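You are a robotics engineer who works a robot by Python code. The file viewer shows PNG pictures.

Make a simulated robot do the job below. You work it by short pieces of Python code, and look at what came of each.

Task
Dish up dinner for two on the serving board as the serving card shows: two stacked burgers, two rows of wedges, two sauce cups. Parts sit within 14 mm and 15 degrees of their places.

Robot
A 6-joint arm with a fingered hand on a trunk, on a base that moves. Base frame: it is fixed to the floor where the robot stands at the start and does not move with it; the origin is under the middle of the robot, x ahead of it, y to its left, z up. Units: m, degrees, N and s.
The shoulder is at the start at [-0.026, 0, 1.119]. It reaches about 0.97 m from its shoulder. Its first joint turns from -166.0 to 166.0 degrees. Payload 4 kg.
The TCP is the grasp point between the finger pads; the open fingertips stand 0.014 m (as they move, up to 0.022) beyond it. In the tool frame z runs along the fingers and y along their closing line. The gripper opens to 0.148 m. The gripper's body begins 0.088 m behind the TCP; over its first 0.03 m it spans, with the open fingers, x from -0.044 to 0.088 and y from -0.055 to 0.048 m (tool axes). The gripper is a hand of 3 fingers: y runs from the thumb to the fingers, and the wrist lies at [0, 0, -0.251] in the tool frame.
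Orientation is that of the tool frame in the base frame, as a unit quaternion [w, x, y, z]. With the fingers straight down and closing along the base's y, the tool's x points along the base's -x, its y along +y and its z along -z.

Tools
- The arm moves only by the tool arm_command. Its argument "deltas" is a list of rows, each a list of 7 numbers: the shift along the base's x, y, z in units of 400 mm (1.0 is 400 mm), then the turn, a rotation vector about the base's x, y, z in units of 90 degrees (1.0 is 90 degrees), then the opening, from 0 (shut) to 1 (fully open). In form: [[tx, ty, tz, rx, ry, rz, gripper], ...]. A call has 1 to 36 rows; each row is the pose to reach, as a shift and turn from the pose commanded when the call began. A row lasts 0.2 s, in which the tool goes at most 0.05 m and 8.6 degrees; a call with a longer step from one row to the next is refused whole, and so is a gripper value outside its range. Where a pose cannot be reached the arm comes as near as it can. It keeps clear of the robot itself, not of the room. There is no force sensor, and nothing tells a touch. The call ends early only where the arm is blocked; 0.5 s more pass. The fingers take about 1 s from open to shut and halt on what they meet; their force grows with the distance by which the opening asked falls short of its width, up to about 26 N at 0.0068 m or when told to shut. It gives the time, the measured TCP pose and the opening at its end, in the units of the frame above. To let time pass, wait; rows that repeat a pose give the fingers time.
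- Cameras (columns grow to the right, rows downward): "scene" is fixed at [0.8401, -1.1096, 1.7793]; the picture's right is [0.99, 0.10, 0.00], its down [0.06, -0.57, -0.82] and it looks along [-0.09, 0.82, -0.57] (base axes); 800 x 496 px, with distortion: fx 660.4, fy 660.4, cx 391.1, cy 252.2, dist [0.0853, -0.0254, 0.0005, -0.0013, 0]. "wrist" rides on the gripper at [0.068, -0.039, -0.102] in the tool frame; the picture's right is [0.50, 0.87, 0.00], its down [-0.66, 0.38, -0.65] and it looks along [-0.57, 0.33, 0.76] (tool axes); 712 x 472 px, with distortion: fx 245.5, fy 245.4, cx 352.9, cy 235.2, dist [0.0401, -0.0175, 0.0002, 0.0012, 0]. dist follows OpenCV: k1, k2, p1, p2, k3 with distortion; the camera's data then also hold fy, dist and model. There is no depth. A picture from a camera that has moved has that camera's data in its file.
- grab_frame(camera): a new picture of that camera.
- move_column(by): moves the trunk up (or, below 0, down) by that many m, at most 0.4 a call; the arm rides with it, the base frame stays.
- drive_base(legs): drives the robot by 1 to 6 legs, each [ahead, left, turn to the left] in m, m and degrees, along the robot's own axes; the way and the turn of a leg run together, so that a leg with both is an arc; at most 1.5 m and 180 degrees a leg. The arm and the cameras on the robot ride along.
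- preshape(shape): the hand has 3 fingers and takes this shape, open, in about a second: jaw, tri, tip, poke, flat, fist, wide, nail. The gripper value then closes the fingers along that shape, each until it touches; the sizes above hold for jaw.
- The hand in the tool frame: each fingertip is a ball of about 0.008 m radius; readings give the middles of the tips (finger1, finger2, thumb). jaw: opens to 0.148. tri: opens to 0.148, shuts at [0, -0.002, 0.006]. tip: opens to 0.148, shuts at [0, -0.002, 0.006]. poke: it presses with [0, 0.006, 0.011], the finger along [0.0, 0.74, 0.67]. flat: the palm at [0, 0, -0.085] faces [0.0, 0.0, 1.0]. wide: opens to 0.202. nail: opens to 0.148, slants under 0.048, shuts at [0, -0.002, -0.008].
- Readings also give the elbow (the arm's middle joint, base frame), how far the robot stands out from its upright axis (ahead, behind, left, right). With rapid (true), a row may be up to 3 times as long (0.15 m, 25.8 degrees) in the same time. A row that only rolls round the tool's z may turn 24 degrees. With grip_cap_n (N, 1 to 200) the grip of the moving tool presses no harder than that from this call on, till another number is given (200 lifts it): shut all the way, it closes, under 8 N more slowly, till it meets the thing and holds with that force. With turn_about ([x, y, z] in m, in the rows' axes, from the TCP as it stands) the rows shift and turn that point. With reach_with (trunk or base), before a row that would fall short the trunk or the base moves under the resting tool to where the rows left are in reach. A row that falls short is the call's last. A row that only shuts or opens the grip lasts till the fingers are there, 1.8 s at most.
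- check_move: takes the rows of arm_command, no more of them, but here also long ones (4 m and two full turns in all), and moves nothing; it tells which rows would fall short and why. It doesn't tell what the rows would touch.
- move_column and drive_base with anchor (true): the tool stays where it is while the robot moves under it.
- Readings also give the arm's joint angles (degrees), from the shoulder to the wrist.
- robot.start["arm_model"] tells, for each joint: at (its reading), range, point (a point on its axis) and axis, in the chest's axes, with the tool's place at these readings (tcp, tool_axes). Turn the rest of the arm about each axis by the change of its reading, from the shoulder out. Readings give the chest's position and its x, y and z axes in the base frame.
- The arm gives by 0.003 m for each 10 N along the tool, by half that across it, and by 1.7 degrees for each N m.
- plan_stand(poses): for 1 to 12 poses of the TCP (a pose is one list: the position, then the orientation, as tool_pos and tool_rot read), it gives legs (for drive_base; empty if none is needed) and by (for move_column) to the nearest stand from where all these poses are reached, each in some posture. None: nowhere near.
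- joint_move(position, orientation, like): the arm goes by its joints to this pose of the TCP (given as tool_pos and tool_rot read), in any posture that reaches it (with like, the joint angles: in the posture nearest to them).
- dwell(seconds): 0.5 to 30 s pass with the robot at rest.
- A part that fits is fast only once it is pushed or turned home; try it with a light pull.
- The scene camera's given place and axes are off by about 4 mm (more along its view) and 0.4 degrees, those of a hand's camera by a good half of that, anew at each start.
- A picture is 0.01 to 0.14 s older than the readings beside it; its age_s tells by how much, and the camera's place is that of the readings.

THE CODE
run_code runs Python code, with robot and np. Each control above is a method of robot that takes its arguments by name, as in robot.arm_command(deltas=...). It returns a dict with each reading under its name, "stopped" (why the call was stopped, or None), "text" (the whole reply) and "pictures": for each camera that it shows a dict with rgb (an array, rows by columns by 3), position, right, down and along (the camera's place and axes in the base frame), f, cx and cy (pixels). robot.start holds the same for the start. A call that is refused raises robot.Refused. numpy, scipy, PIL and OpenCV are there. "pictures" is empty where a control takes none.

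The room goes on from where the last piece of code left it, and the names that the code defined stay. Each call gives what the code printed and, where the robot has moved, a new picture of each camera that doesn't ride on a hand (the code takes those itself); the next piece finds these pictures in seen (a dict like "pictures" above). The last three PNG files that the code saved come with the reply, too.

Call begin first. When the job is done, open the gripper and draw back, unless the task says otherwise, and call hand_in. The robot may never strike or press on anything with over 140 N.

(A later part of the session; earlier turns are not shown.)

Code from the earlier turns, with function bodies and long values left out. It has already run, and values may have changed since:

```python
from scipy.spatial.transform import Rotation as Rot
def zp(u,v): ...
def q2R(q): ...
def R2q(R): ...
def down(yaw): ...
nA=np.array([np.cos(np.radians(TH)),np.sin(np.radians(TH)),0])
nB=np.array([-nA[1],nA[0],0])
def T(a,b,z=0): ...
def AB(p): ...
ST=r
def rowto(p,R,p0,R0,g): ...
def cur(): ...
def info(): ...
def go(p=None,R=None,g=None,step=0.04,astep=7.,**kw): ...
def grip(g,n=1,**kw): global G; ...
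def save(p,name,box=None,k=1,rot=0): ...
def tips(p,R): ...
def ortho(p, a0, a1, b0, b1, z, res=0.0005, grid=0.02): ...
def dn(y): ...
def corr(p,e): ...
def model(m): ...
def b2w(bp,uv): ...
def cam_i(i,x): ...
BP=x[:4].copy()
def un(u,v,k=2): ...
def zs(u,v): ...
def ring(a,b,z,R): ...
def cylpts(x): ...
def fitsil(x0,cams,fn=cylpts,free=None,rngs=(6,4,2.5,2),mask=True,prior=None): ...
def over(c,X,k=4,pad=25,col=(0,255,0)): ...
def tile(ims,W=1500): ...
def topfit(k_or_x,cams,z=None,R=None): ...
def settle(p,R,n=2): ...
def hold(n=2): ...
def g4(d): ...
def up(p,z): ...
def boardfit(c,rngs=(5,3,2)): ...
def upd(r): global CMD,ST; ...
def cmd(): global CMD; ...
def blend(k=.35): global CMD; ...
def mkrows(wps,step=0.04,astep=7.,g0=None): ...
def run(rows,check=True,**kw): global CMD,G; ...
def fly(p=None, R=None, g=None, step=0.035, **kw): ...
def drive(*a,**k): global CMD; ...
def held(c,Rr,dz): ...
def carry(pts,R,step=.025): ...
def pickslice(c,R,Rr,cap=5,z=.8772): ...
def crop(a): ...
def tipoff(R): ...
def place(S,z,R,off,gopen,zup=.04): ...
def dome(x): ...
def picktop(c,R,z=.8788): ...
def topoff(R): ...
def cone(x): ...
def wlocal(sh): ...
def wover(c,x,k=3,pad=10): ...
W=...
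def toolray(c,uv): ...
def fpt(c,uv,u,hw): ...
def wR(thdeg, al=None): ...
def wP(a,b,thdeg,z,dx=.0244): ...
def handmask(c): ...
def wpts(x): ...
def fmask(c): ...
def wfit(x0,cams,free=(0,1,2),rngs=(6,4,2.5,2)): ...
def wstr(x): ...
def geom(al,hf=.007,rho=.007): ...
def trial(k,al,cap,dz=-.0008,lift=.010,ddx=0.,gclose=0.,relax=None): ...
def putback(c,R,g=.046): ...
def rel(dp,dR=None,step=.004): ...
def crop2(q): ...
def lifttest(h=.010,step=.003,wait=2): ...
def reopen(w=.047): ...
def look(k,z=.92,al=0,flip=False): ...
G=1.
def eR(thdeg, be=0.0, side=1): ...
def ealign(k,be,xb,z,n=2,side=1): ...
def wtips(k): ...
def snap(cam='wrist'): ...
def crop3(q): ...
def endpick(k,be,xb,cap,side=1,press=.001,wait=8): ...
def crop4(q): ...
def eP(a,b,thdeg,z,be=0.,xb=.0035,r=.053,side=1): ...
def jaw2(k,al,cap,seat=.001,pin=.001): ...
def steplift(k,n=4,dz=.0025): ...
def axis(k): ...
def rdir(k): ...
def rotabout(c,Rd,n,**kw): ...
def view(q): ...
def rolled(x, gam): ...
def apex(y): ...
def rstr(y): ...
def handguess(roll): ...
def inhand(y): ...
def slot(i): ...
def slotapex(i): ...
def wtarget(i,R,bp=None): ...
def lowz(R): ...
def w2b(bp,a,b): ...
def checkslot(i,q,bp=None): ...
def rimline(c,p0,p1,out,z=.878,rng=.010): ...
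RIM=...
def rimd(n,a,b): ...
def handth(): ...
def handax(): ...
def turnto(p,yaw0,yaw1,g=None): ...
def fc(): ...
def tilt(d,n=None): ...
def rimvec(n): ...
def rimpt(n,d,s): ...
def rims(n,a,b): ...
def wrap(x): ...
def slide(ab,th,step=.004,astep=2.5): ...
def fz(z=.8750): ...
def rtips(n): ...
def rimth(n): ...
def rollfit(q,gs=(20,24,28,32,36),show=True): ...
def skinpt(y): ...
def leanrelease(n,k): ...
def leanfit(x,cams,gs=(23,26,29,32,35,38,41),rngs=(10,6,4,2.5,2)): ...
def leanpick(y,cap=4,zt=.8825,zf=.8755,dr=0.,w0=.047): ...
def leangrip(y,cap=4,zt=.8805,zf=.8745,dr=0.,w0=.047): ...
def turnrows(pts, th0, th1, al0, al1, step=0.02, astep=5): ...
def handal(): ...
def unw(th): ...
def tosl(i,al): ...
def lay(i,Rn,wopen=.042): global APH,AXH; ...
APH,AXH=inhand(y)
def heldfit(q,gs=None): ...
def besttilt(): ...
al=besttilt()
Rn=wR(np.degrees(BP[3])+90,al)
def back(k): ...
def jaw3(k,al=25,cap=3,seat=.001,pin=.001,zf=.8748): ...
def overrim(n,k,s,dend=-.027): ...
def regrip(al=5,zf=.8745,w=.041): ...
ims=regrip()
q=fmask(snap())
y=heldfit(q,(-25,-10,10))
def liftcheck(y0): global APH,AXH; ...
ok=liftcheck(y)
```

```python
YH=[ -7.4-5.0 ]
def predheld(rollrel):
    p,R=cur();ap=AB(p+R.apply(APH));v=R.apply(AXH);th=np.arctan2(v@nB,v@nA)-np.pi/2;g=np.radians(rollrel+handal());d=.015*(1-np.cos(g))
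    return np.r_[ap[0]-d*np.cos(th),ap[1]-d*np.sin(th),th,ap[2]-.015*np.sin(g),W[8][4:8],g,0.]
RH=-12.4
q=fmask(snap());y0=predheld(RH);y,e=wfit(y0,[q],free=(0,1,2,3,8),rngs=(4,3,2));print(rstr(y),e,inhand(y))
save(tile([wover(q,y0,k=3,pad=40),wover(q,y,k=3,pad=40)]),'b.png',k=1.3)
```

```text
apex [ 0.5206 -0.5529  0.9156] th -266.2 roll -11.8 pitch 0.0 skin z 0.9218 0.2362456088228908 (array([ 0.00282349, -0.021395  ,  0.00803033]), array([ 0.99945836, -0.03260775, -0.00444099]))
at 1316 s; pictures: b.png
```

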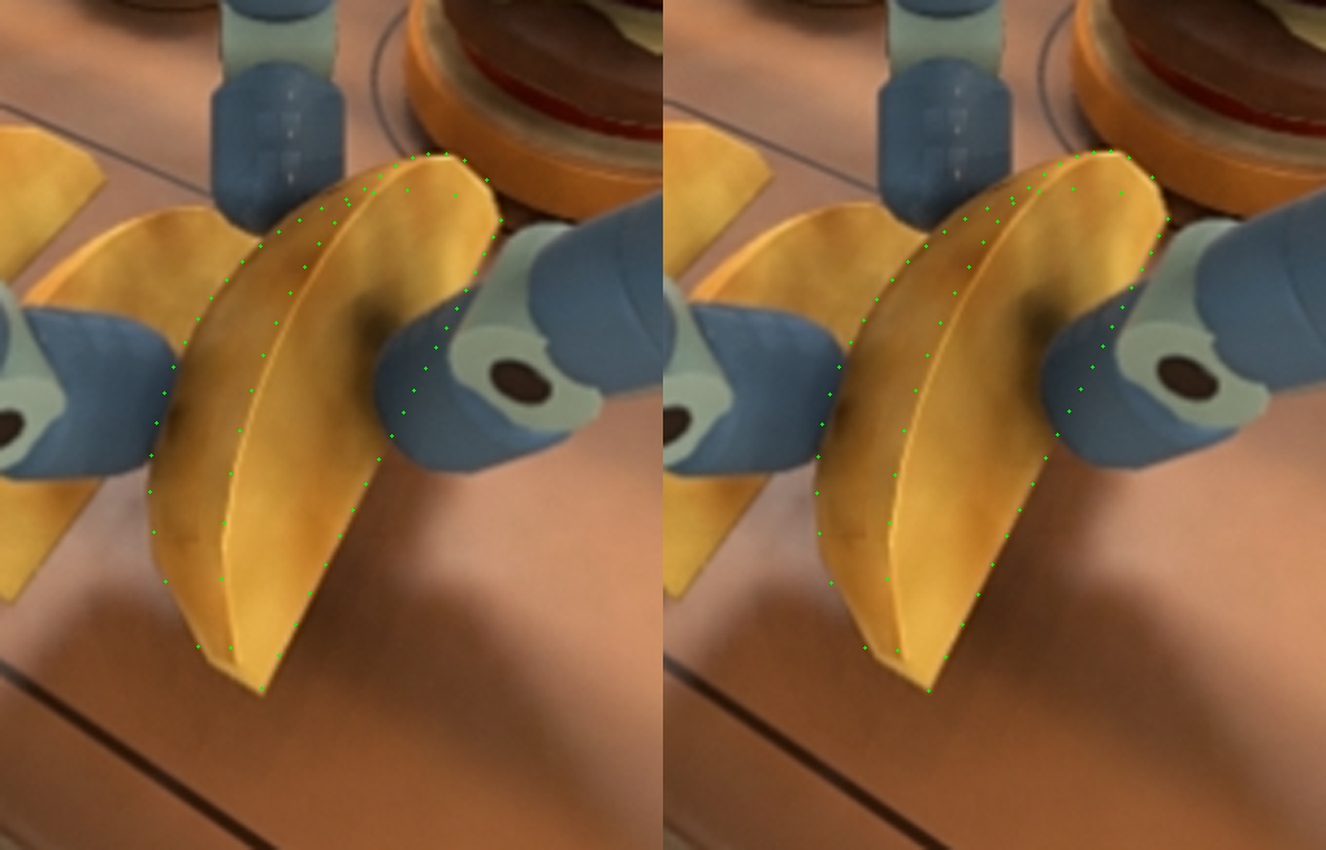

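```python
def lay(i,Rn,wopen=.042):
    global APH,AXH
    c=wtarget(i,Rn);c[2]=lowz(Rn)+.002
    fly(up(c,c[2]+.03),Rn,step=.008);q1=fmask(snap());y,e=wfit(predheld(RH),[q1],free=(0,1,2,3,8),rngs=(4,3,2));A2,X2=inhand(y);print('in hand',(A2*1000).round(1),X2.round(3),round(e,2))
    if np.linalg.norm(A2-APH)>.004: raise RuntimeError('moved in hand')
    bp=boardfit(q1)
    if np.abs(bp-BP)[:2].max()>.004: bp=BP
    dy=np.degrees(np.arctan2(*(lambda v:(v@nB,v@nA))(Rn.apply(AXH))))-90-(np.degrees(BP[3])+slot(i)[2]*90);dy=wrap(dy);print('yaw off',dy)
    if abs(dy)>1.5: Rn=Rot.from_euler('z',-dy,degrees=True)*Rn
    c2=wtarget(i,Rn,bp);c2[2]=c[2]
    fly(up(c2,c2[2]+.007),Rn,step=.005);c2=c2+np.clip(up(c2,c2[2]+.007)-cur()[0],-.0015,.0015);go(c2,Rn,step=.002);hold(2);ims=[view(q1),view(snap())];print(ST['fingertips'],(cur()[0]-c2).round(4))
    w0=ST['grip_width']
    for w_ in (w0+.006,max(wopen,w0+.011)):
        grip(g4(w_),n=3);ims.append(view(snap()))
    rel([0,0,.035],step=.007);hold(2);q=snap();x=checkslot(i,q)
    save(tile(ims,1200),'a.png',k=1.5);save(wover(q,x,k=3,pad=60),'b.png')
def liftcheck(y0):
    global APH,AXH,RH
    A0,_=inhand(y0);w0=ST['grip_width'];ims=[view(snap())]
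    rel([0,0,.004],step=.002);rel([0,0,.007],step=.003);hold(2);ims.append(view(snap()));print(ST['grip_width'],ST['fingertips'])
    upd(robot.dwell(seconds=3));q=fmask(snap());ims.append(view(q));print(ST['grip_width'],ST['fingertips'])
    y=heldfit(q,(np.degrees(y0[8]),np.degrees(y0[8])-8));APH,AXH=inhand(y);RH=np.degrees(y[8])-handal();print((A0*1000).round(1),(APH*1000).round(1),AXH.round(3),RH);save(tile(ims,1200),'c.png',k=2)
    return np.linalg.norm(A0-APH)<.003 and abs(ST['grip_width']-w0)<.004
lay(2,Rn)
```

```text
in hand [  2.8 -21.3   8. ] [ 0.999 -0.034 -0.004] 0.27
board shift mm [-0.2 -0.5] deg 0.07 88 0.2
yaw off 1.673514008279028
[[0.0199, 0.0107, 0.005], [-0.0201, 0.0112, 0.0053], [0.0001, -0.0239, 0.0058]] [-0.      0.0003  0.0004]
slot 2 err uv mm [1.4 0.3] deg 0.8 res 0.19
at 1325 s; pictures: scene, a.png, b.png
```

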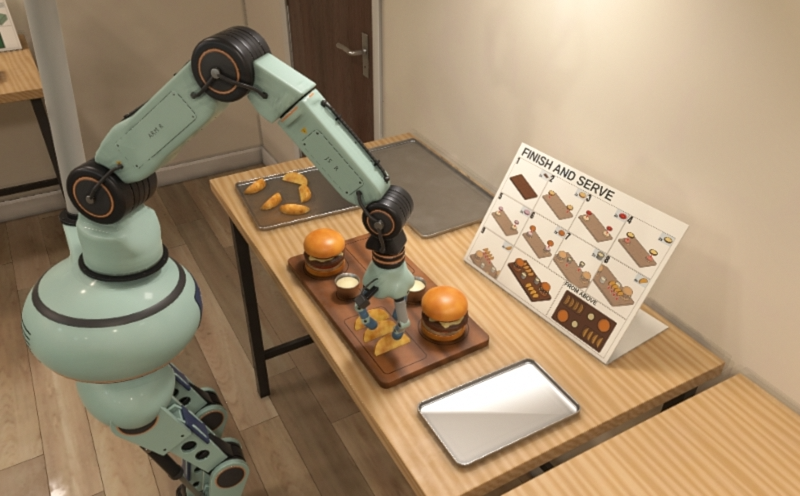

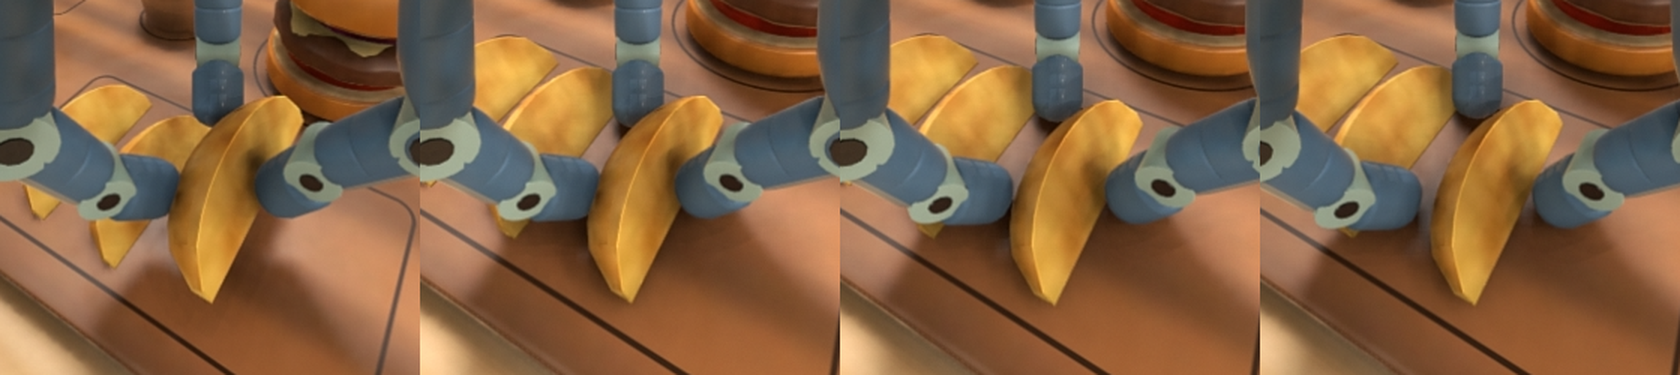

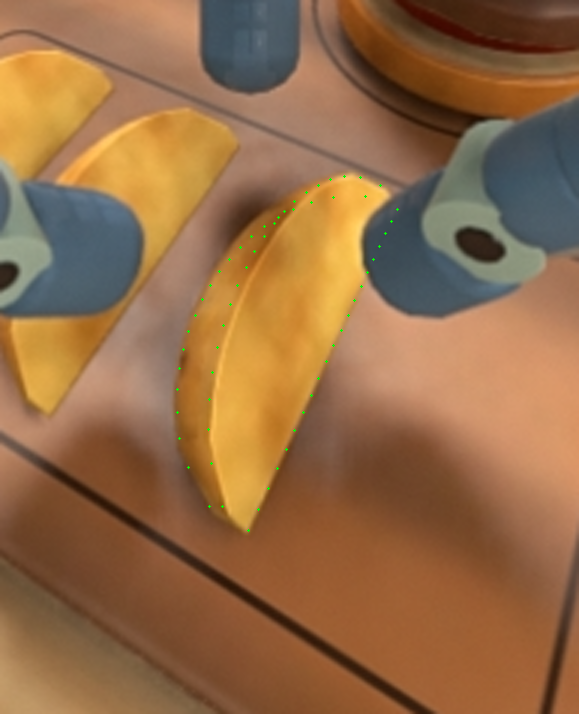

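```python
back(5);q=look(5);jaw3(5);ims=[view(snap())]
tilt(7);fz();ims.append(view(snap()));print(wtips(5).tolist(),ST['grip_width']);print(info())
slide((.672,.072),handth()-15);ims.append(view(snap()));print(rtips('L'))
s=rims('L',.682,.23)
slide(rimpt('L',-.16,s),rimth('L'));ims.append(view(snap()));print(rtips('L'))
save(tile(ims,1200),'b.png',k=1.5)
```

```text
wedge 5 [0.5947 0.1134] th -16.4 z 0.8690 [] 0.31
[[0.0436, 0.021, 0.8736], [0.0438, -0.0245, 0.8733], [0.0078, -0.0012, 0.8903]]
0.0136 [[0.0058, 0.0022, 0.0062], [-0.0074, 0.0035, 0.0059], [0.0005, -0.0232, 0.0063]]
[[0.0338, 0.0047, 0.8787], [0.0345, -0.0087, 0.8769], [0.0078, -0.001, 0.8882]] 0.0137
[[0.0328, 0.004, 0.8777], [0.0336, -0.0079, 0.8762], [0.0082, -0.0019, 0.8901]] 0.0138
t 1347.3 tcpAB [0.6258 0.1024 0.8835] rot [ -27.1  -16.9 -102.2] w 0.0138 J [-19.7, 60.2, 0.0, 60.6, 16.6, 80.3, 29.6] base [ 0.15  -0.158] -0.3
None
([[-0.1568, -0.6684, 0.8759], [-0.1668, -0.6632, 0.8751], [-0.15, -0.6441, 0.8891]], 0.0139)
([[-0.1607, -0.6722, 0.877], [-0.1611, -0.6608, 0.8753], [-0.1358, -0.6666, 0.8896]], 0.0139)
at 1357 s; pictures: scene, b.png
```

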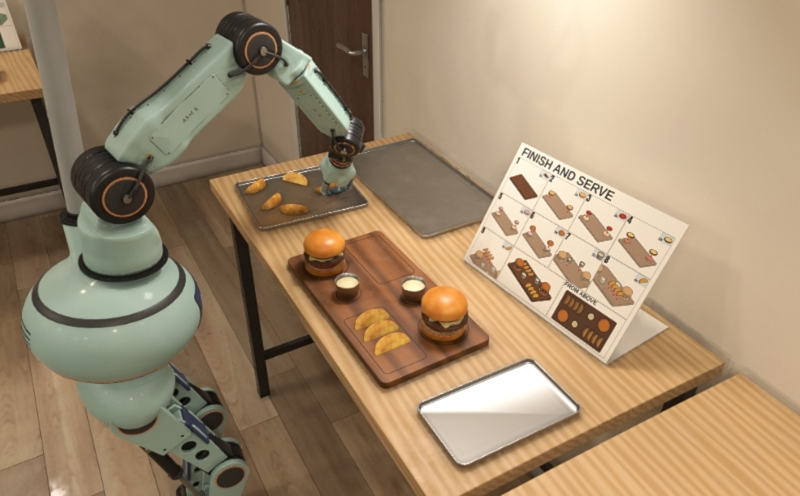

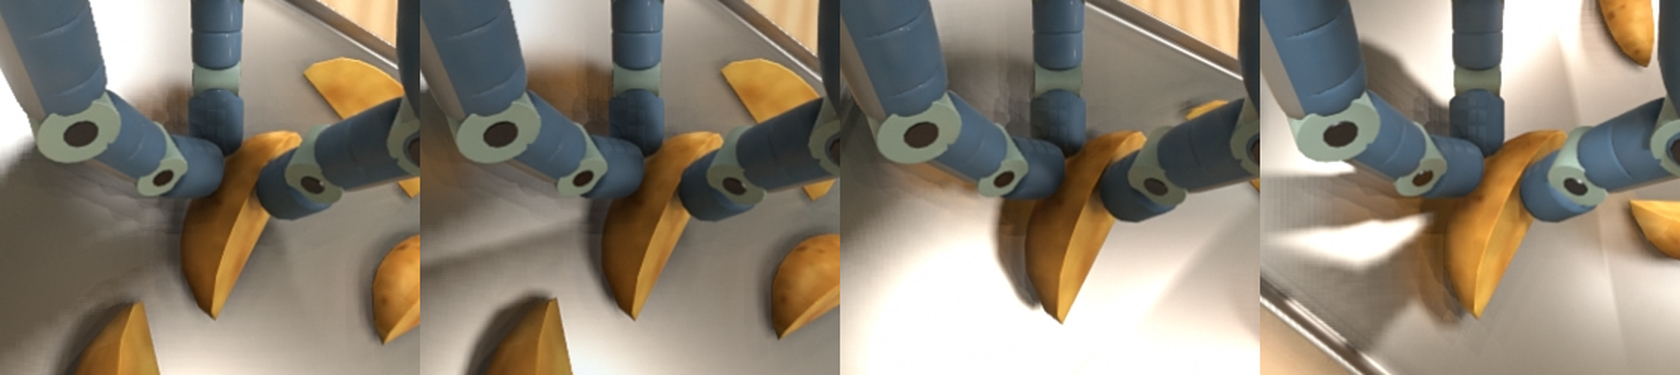

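```python
print(cmd()[0]-cur()[0])
def fz(z=.8750):
    d=z-tips(*cur())[:2,2].mean();lag=cmd()[0][2]-cur()[0][2]
    d=max(d,-.0015-lag)   # never ask for more than 1.5 mm below where the hand stands
    if abs(d)>.0005: rel([0,0,d],step=.002);hold(2)
fz();print(cmd()[0]-cur()[0])
y,q=overrim('L',5,s)
```

```text
[ 0.00081442  0.00107191 -0.00146611]
[ 0.00081442  0.00107191 -0.00146611]
([[-0.0487, -0.6729, 0.8769], [-0.0492, -0.6604, 0.8745], [-0.0248, -0.6668, 0.8889]], 0.0137)
([[-0.0484, -0.6726, 0.8763], [-0.0482, -0.6605, 0.8749], [-0.0306, -0.6664, 0.8948]], 0.0135)
([[-0.0275, -0.6737, 0.8747], [-0.0273, -0.6616, 0.8732], [-0.0096, -0.6675, 0.8931]], 0.0135)
[(23, np.float64(0.54)), (26, np.float64(0.47)), (29, np.float64(0.2)), (32, np.float64(0.19)), (35, np.float64(0.33)), (38, np.float64(0.38)), (41, np.float64(0.35))]
apex [0.6858 0.2447 0.8849] th -94.9 roll 32.0 pitch 0.0 skin z 0.8690 0.011345480740178548
at 1377 s; pictures: scene, a.png, b.png
```

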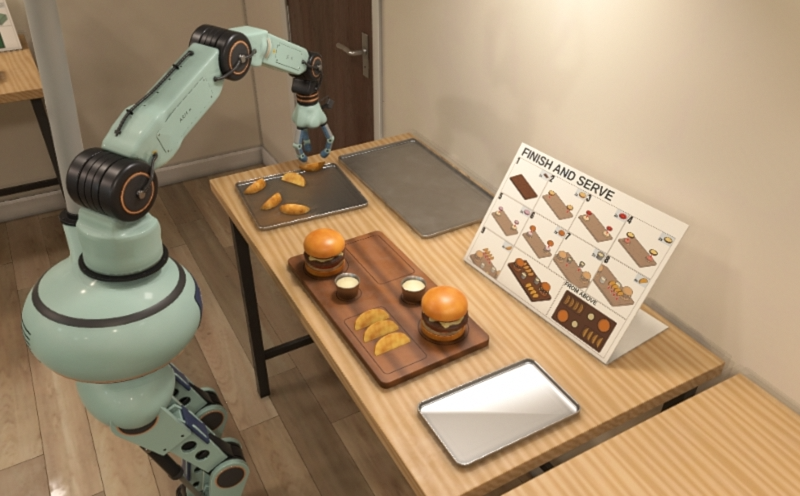

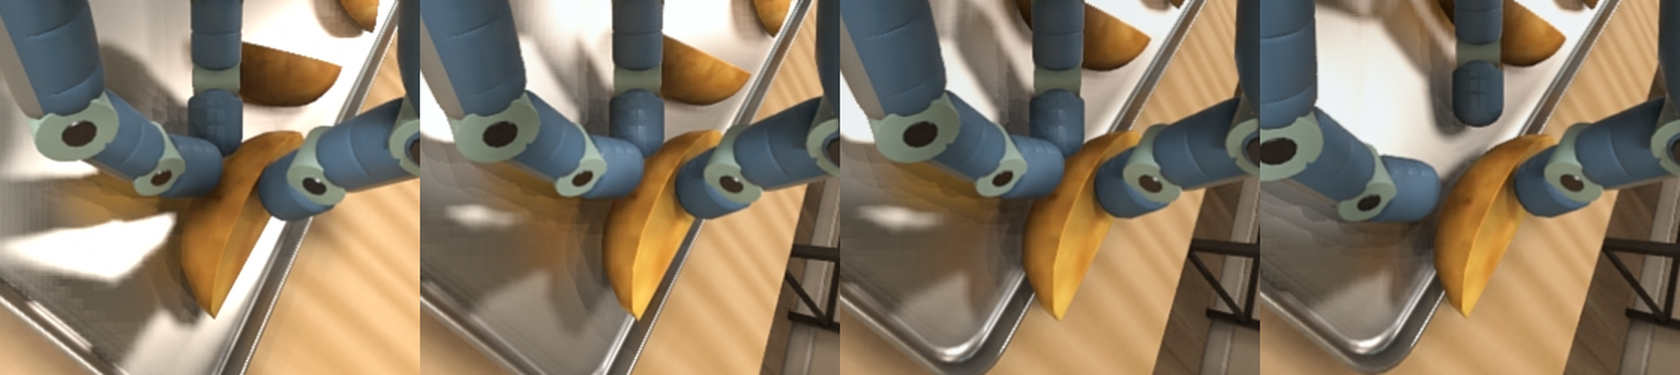

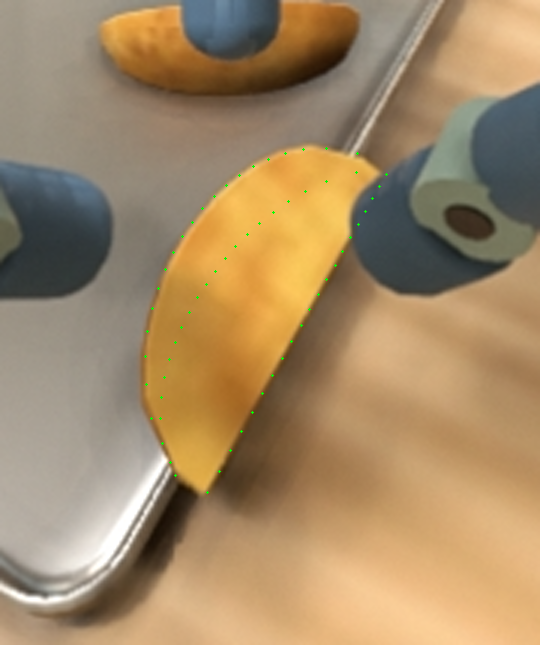

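```python
def under(y):  # height of the skin edge over the finger centres
    return y[3]-.015*np.sin(y[8])-tips(*cur())[:2,2].mean()
def stage2(y):
    ims=leangrip(y,zt=.8805,zf=.8748,w0=.047);hold(2)
    q=fmask(snap());y=heldfit(q,(-25,-10,10));print('under',under(y))
    if under(y)<.003 and np.degrees(y[8])<12:
        ims+=regrip(al=6)[1:];q=fmask(snap());ims.append(view(q));y=heldfit(q,(-25,-10));print('under',under(y))
    save(tile(ims,1200),'a.png',k=1.5);save(wover(q,y,k=3,pad=30),'b.png');return y
y=stage2(y)
ok=under(y)>.003 and liftcheck(y);print(ok)
```

```text
[[0.7094, 0.208, 0.8742], [0.6552, 0.212, 0.8747], [0.6866, 0.2567, 0.8812]]
0.0367 [[0.0206, 0.0116, 0.0046], [-0.0198, 0.0116, 0.0052], [0.0001, -0.0257, 0.0057]] [[0.7031, 0.2127, 0.8762], [0.6628, 0.2164, 0.8759], [0.686, 0.2515, 0.8807]]
[(16, 0.27), (16, 0.25), (15, 0.27)] apex [0.6859 0.2466 0.8808] th -93.2 roll 15.9 pitch 0.0 skin z 0.8726
under -0.003433122087993623
False
at 1385 s; pictures: scene, a.png, b.png
```

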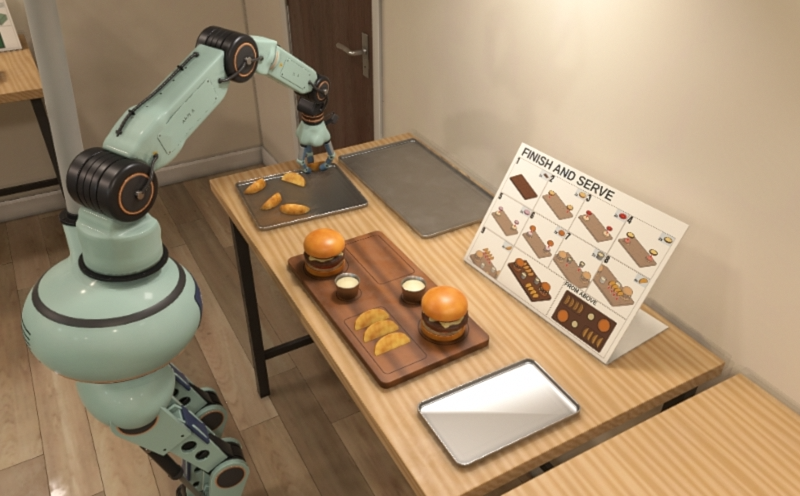

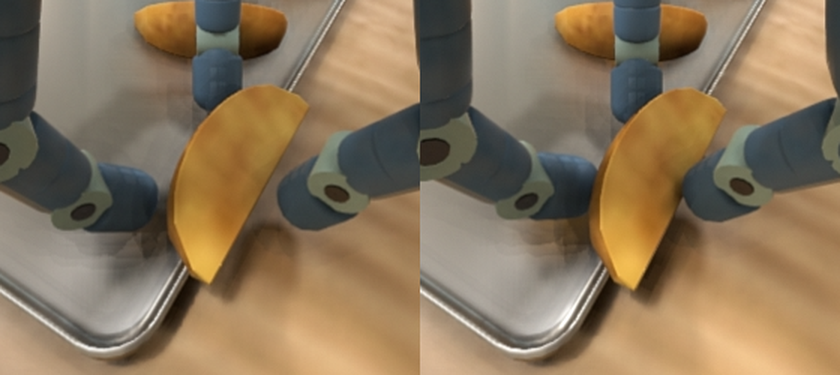

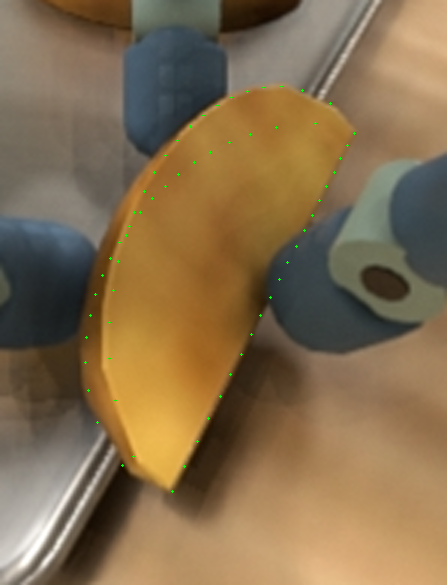

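```python
ok=liftcheck(y);print(ok)
def shake():
    rel(-rimvec('L')*.03,step=.01);a=snap();p,R=cmd()
    run([(p+[0,0,.02],R,G),(p,R,G),(p+[0,0,.02],R,G),(p,R,G)]);hold(2);b=fmask(snap())
    y,e=wfit(predheld(RH),[b],free=(0,1,2,3,8),rngs=(4,3,2));print('after shake',(inhand(y)[0]*1000).round(1),np.degrees(y[8])-handal(),e,ST['grip_width']);save(tile([view(a),view(b)]),'b.png',k=2)
if ok: shake()
```

```text
0.0175 [[0.0116, 0.0079, 0.004], [-0.0121, 0.0088, 0.0047], [0.0001, -0.0167, 0.0062]]
0.0174 [[0.0129, 0.0093, 0.0048], [-0.0121, 0.0088, 0.0047], [0.0004, -0.0163, 0.0068]]
[(1, 0.17), (6, 0.17)] apex [0.6894 0.2497 0.8819] th -92.1 roll 1.3 pitch 0.0 skin z 0.8812
[  0.4 -20.9   4.9] [  3.7 -23.3  16.7] [ 0.999 -0.054  0.002] -7.247211790251578
False
at 1391 s; pictures: scene, c.png
```

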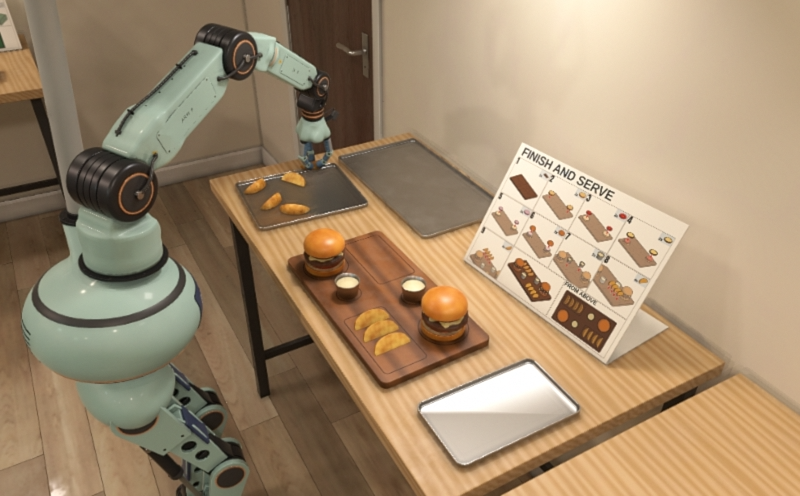

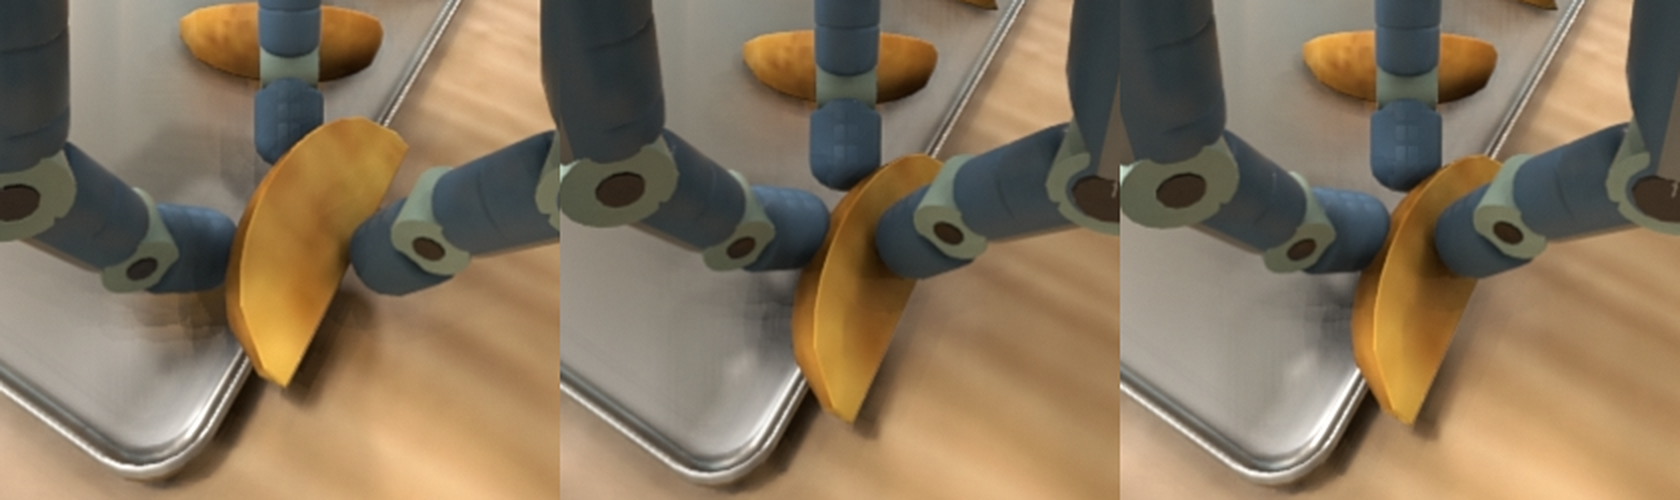

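```python
rel([0,0,-.005],step=.002);hold(1)
for w_ in (.026,.034,.042): grip(g4(w_),n=3)
q=fmask(snap());y=heldfit(q,(0,-8));print(rimd('L',*apex(y)[:2]));save(wover(q,y,k=3,pad=30),'b.png')
def flatgrip(y,al=7,zf=.8745,w=.042):
    ap=apex(y);th=np.degrees(y[2]);R=wR(th,al);f=np.array([[0,(w/2+.008)/2,.006]]);c=wP(ap[0],ap[1],th,zf,.0355)-R.apply(f[0])
    go(up(c,max(cmd()[0][2],c[2]+.004)),R,g=g4(w),step=.003,astep=2);go(c,R,step=.002);hold(2);fz(zf);print(AB(tips(*cur())).round(4).tolist());v=view(snap())
    grip(0,n=1,grip_cap_n=4);hold(8);print(ST['grip_width'],ST['fingertips'],AB(tips(*cur())).round(4).tolist())
    q=fmask(snap());y=heldfit(q,(-20,-8));print('under',under(y));save(tile([v,view(q)]),'a.png',k=2);return y
y=flatgrip(y)
```

```text
[(17, 0.29), (7, 0.23)] apex [0.69   0.2452 0.8826] th -91.1 roll 7.4 pitch 0.0 skin z 0.8788
0.012023599150624453
[[0.7144, 0.2091, 0.8748], [0.6649, 0.2105, 0.8743], [0.6918, 0.2522, 0.8796]]
0.0335 [[0.0193, 0.0123, 0.0047], [-0.0193, 0.0111, 0.0056], [0.0003, -0.0234, 0.0062]] [[0.7093, 0.2112, 0.8759], [0.6707, 0.213, 0.8751], [0.6907, 0.2471, 0.8789]]
[(11, 0.27), (10, 0.25)] apex [0.6907 0.2443 0.8778] th -89.6 roll 10.3 pitch 0.0 skin z 0.8725
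under -0.0030519221102598415
at 1401 s; pictures: scene, b.png, a.png
```

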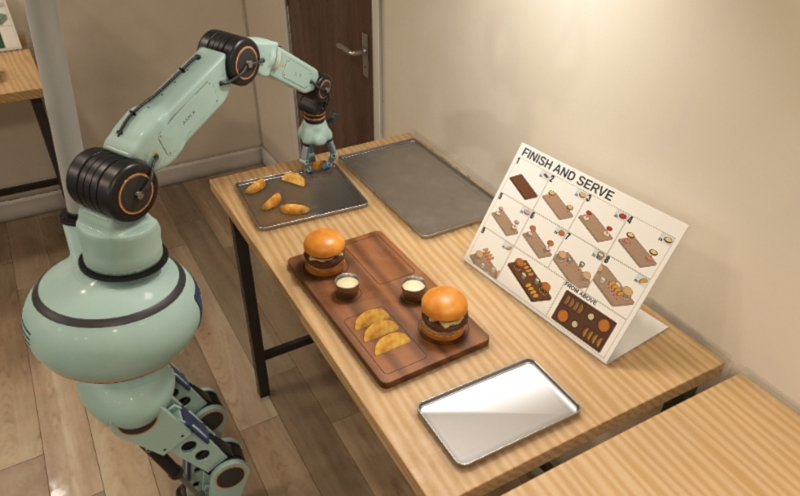

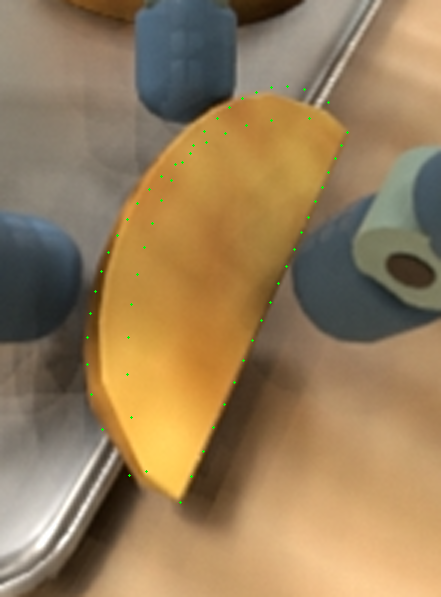

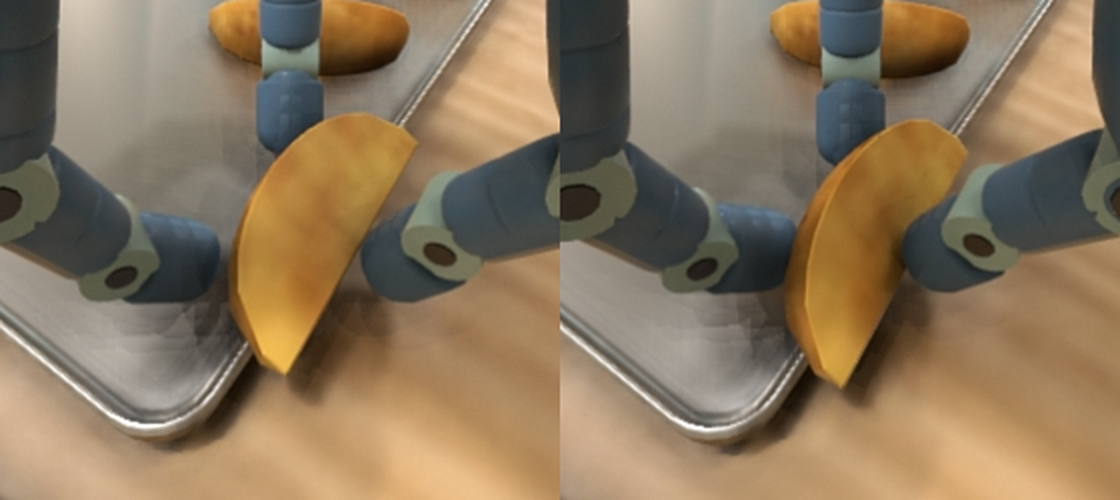

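```python
q=fmask(snap());save(ortho(q,.58,.76,.18,.29,.877,res=.0002,grid=.01),'a.png')
r=rimline(q,(.56,.24),(.635,.236),(0,1),z=.877);print([ (r[1]-a*np.cos(r[0]))/np.sin(r[0]) for a in (.6,.69)],[(RIM['L'][1]-a*np.cos(RIM['L'][0]))/np.sin(RIM['L'][0]) for a in (.6,.69)])
```

```text
n 25 out deg 86.24 d 0.2806 med 0.11
[np.float64(0.241701866324253), np.float64(0.23577974945362734)] [np.float64(0.23838169530726333), np.float64(0.2331404256084306)]
at 1401 s; pictures: a.png
```

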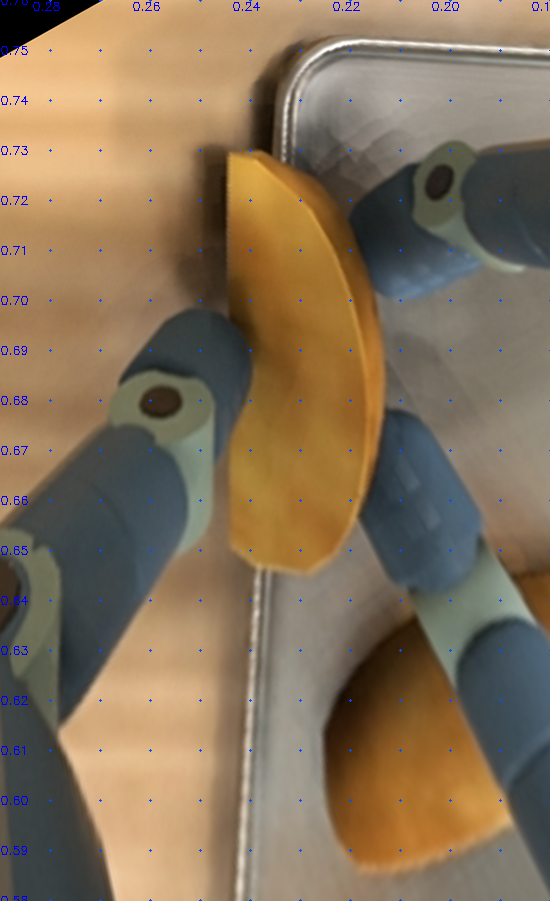

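```python
p,R=cmd();c=T(.69,.235,p[2]);Q=Rot.from_euler('z',-3.5,degrees=True)
go(c+Q.apply(p-c)+rimvec('L')*.0065+[0,0,.003],Q*R,step=.001);hold(2)
q=fmask(snap());y=heldfit(q,(5,-5));print(under(y),ST['grip_width']);v=view(q)
grip(g4(.042),n=4);q=fmask(snap());y=heldfit(q,(5,-10));save(tile([v,view(q)]),'b.png',k=2)
```

```text
[(-1, 0.27), (0, 0.29)] apex [0.6919 0.2521 0.8785] th -92.9 roll -1.1 pitch 0.0 skin z 0.8791
-0.0012729115237707367 0.0334
[(-37, 0.18), (-37, 0.2)] apex [0.6916 0.249  0.8679] th -93.5 roll -37.3 pitch 0.0 skin z 0.8861
at 1405 s; pictures: scene, b.png
```

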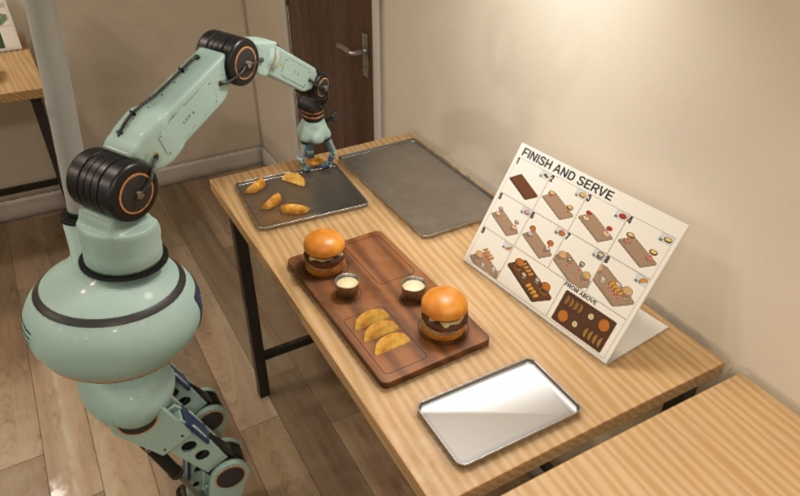

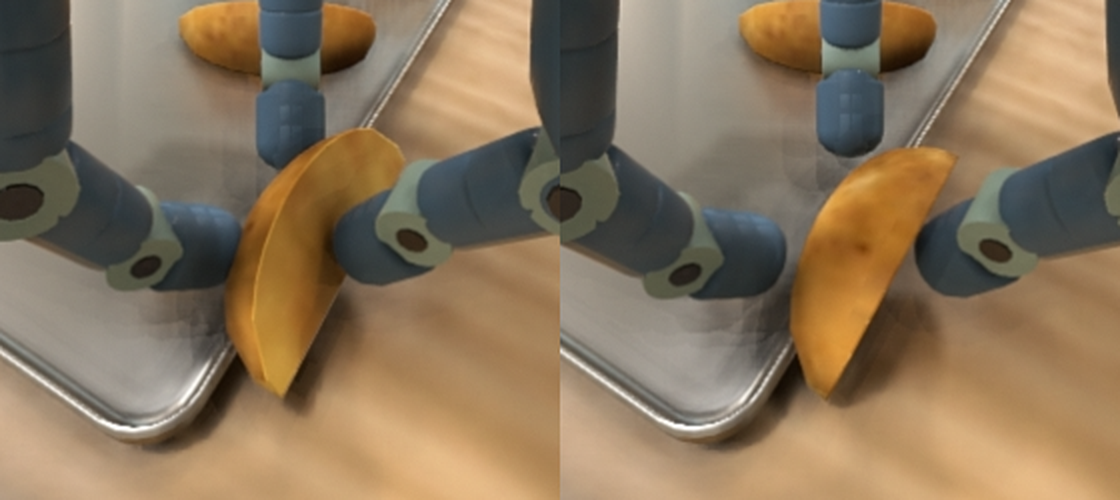

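```python
def outgrip(y,al=4,below=.003,w=.040):
    ap=apex(y);th=np.degrees(y[2]);g=-y[8];re=.0266*np.cos(g);ze=ap[2]-.002+.0266*np.sin(g);zf=max(.8745,ze-below)
    R=wR(th,al);f=np.array([0,(w/2+.008)/2,.006]);c=wP(ap[0],ap[1],th,zf,re+.0085)-R.apply(f);print('zf',zf)
    go(up(c,max(cmd()[0][2],c[2]+.002)),R,g=g4(w),step=.003,astep=2);go(c,R,step=.002);hold(2);fz(zf);print(AB(tips(*cur())).round(4).tolist());v=view(snap())
    grip(0,n=1,grip_cap_n=4);hold(8);print(ST['grip_width'],ST['fingertips'],AB(tips(*cur())).round(4).tolist())
    q=fmask(snap());y=heldfit(q,(np.degrees(y[8]),np.degrees(y[8])+8));print('under',under(y));save(tile([v,view(q)]),'a.png',k=2);return y
y=outgrip(y)
ok=under(y)>.003 and liftcheck(y);print(ok)
```

```text
zf 0.8789900145683457
[[0.7132, 0.2175, 0.878], [0.6657, 0.2202, 0.8793], [0.6917, 0.261, 0.8822]]
0.026 [[0.0111, 0.0075, 0.0037], [-0.0096, 0.006, 0.0041], [-0.0003, -0.0258, 0.0062]] [[0.7019, 0.2252, 0.8812], [0.6813, 0.228, 0.881], [0.6925, 0.2592, 0.8812]]
[(-24, 0.23), (-23, 0.23)] apex [0.6934 0.2573 0.8674] th -93.9 roll -23.4 pitch 0.0 skin z 0.8794
under -0.0017458586550439525
False
at 1411 s; pictures: scene, a.png
```

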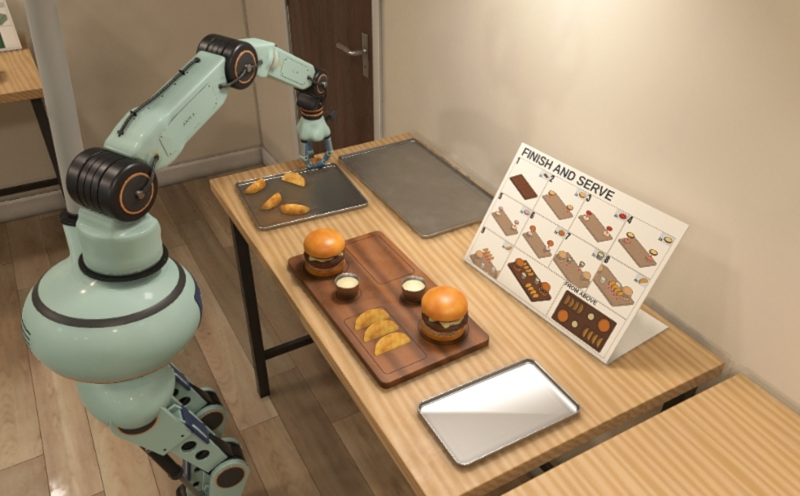

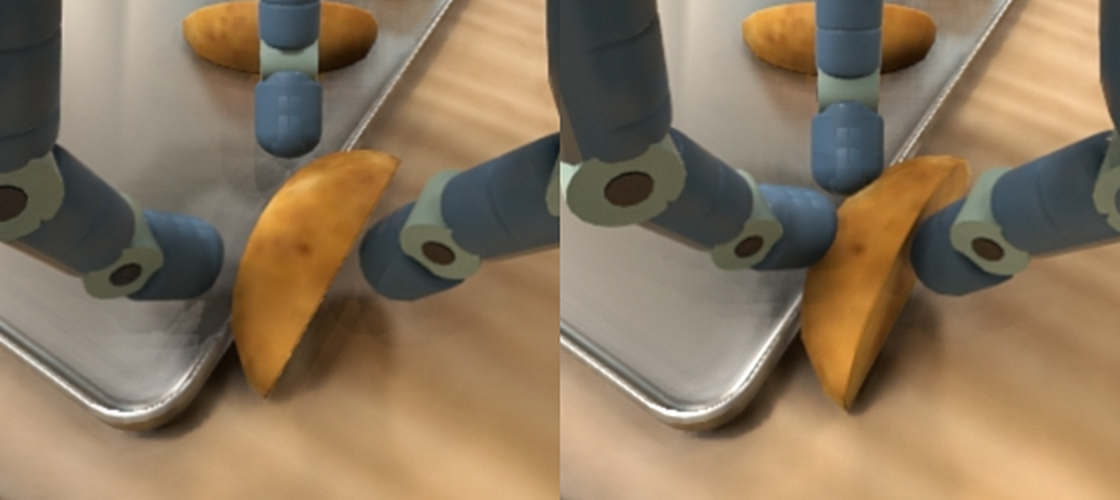

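```python
grip(g4(.040),n=4);q=fmask(snap());y=heldfit(q,(-23,-30));ims=[view(q)]
def poseat(a,b,th,zf,al,w):   # hand whose tip circle is centred over (a,b), finger centres at zf
    R=wR(th,al);qq=w/2+.008;c=T(a,b,0)-R.apply([0,0,.006]);c[2]=zf-R.apply([0,qq/2,.006])[2];return c,R
th=rimth('L');a0=apex(y)[0]
def atb(d): return rimpt('L',d+.002,rims('L',*apex(y)[:2]))   # d: from the rim's centre as seen in this posture
c,R=poseat(*atb(.0),th,.8748,4,.040);go(c,R,step=.002,astep=2);hold(2);fz(.8748);print(rtips('L'));ims.append(view(snap()))
rel(-rimvec('L')*.007,step=.001);hold(2);print(rtips('L'));q=fmask(snap());ims.append(view(q));y=heldfit(q,(-25,-33));print(under(y))
save(tile(ims),'a.png',k=2);save(wover(q,y,k=3,pad=30),'b.png')
```

```text
[(-40, 0.54), (-39, 0.32)] apex [0.6906 0.2546 0.8625] th -95.6 roll -38.7 pitch 0.0 skin z 0.8812
([[-0.0108, -0.6993, 0.8745], [-0.0108, -0.6505, 0.8745], [0.0319, -0.6745, 0.8771]], 0.0403)
([[-0.0188, -0.6993, 0.8769], [-0.0188, -0.6505, 0.8769], [0.0249, -0.6745, 0.8798]], 0.0398)
[(-38, 0.36), (-38, 0.32)] apex [0.6922 0.2504 0.8686] th -93.1 roll -37.8 pitch 0.0 skin z 0.8869
0.010052551820416755
at 1417 s; pictures: scene, a.png, b.png
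```

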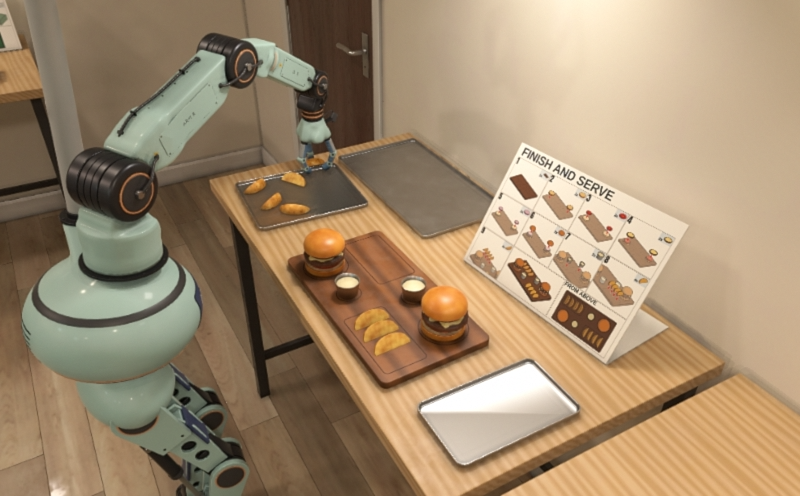

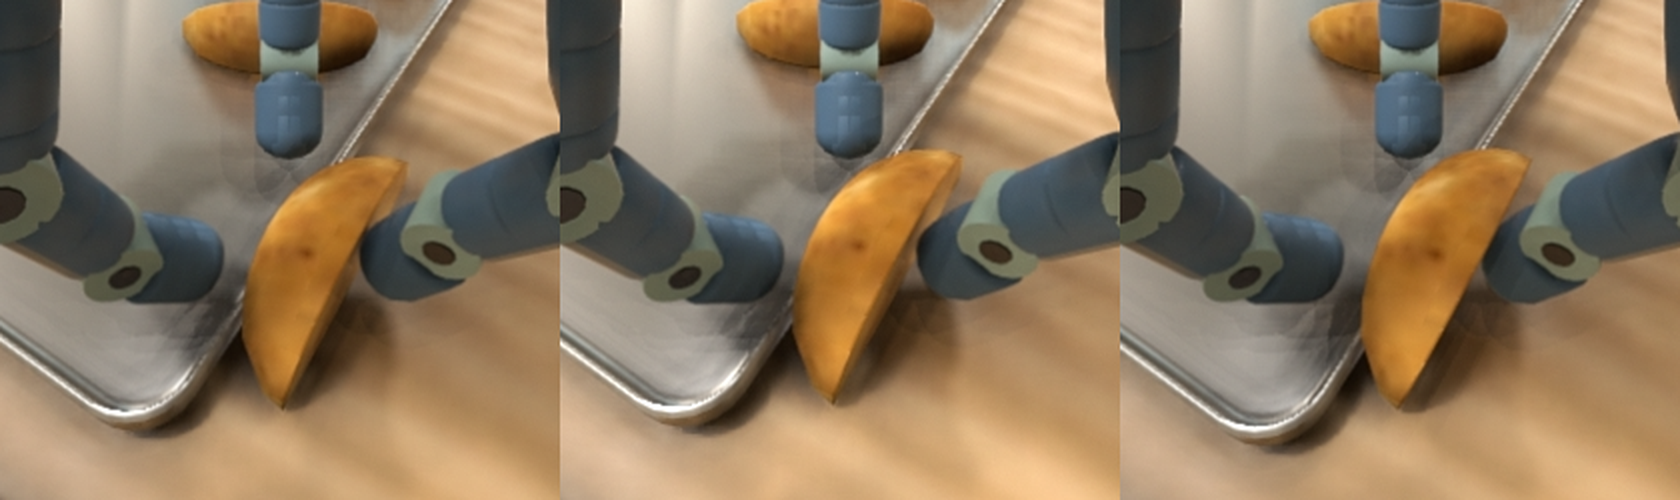

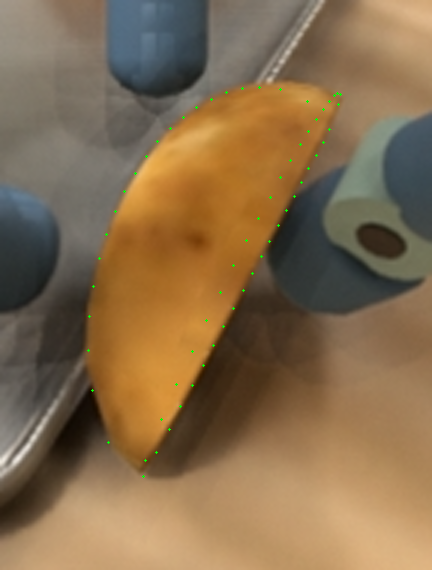

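```python
rel(rimvec('L')*.002+[0,0,-.0015],step=.001);hold(2);print(rtips('L'),cmd()[0]-cur()[0]);v=view(snap())
grip(0,n=1,grip_cap_n=4);hold(8);print(ST['grip_width'],ST['fingertips'],rtips('L'))
q=fmask(snap());y=heldfit(q,(-38,-28));print('under',under(y));save(tile([v,view(q)]),'a.png',k=2)
ok=under(y)>.003 and max(t[0] for t in rtips('L')[0][:2])<-.008 and liftcheck(y);print(ok)
```

```text
([[-0.0153, -0.6991, 0.8752], [-0.0153, -0.6503, 0.8752], [0.0269, -0.674, 0.8783]], 0.0403) [ 0.00140177 -0.00102553 -0.00052822]
0.0166 [[0.0067, 0.0043, 0.0064], [-0.0064, 0.0038, 0.0056], [0.0002, -0.0257, 0.0065]] ([[-0.008, -0.6815, 0.8748], [-0.0075, -0.6684, 0.8757], [0.022, -0.6751, 0.8769]], 0.0166)
[(-38, 0.52), (-34, 0.38)] apex [0.6948 0.2494 0.8704] th -94.3 roll -33.5 pitch 0.0 skin z 0.8870
under 0.011738075632266587
False
at 1422 s; pictures: scene, a.png
```

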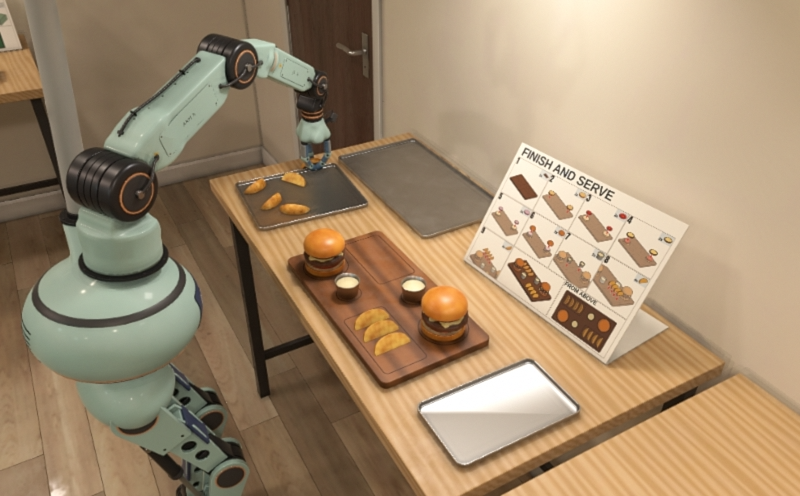

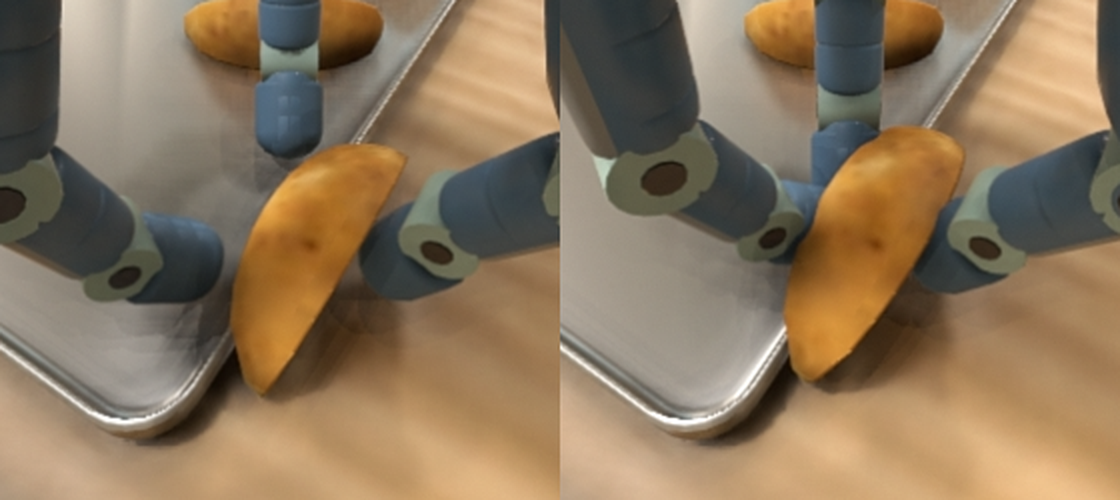

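```python
y=heldfit(q,(-55,-48,-40));ims=[view(q)]
for h in (.003,.004,.005):
    rel([0,0,h],step=.0015);hold(2);q=fmask(snap());ims.append(view(q));print(ST['grip_width'],ST['fingertips'],(cmd()[0]-cur()[0]).round(4))
y=heldfit(q,(-55,-48,-40));print(under(y),inhand(y))
save(tile(ims,1200),'a.png',k=1.5);save(wover(q,y,k=4,pad=30),'b.png')
```

```text
[(-62, 0.24), (-64, 0.37), (-33, 0.33)] apex [0.695  0.2419 0.8726] th -92.1 roll -61.8 pitch 0.0 skin z 0.8991
0.0166 [[0.0067, 0.0043, 0.0064], [-0.0064, 0.0038, 0.0056], [0.0002, -0.0257, 0.0065]] [ 0.     -0.0013 -0.0001]
0.0166 [[0.0067, 0.0043, 0.0064], [-0.0064, 0.0038, 0.0056], [0.0002, -0.0257, 0.0065]] [-0.0009 -0.0004 -0.0001]
0.0166 [[0.0067, 0.0043, 0.0064], [-0.0064, 0.0038, 0.0056], [0.0002, -0.0257, 0.0065]] [0.0015 0.001  0.0007]
[(-64, 0.28), (-64, 0.37), (-32, 0.42)] apex [0.6904 0.242  0.8813] th -91.8 roll -63.8 pitch 0.0 skin z 0.9082
0.021919377300098963 (array([ 0.00242064, -0.01145003,  0.01214546]), array([ 0.99961348, -0.02779456, -0.00060156]))
at 1427 s; pictures: scene, a.png, b.png
```

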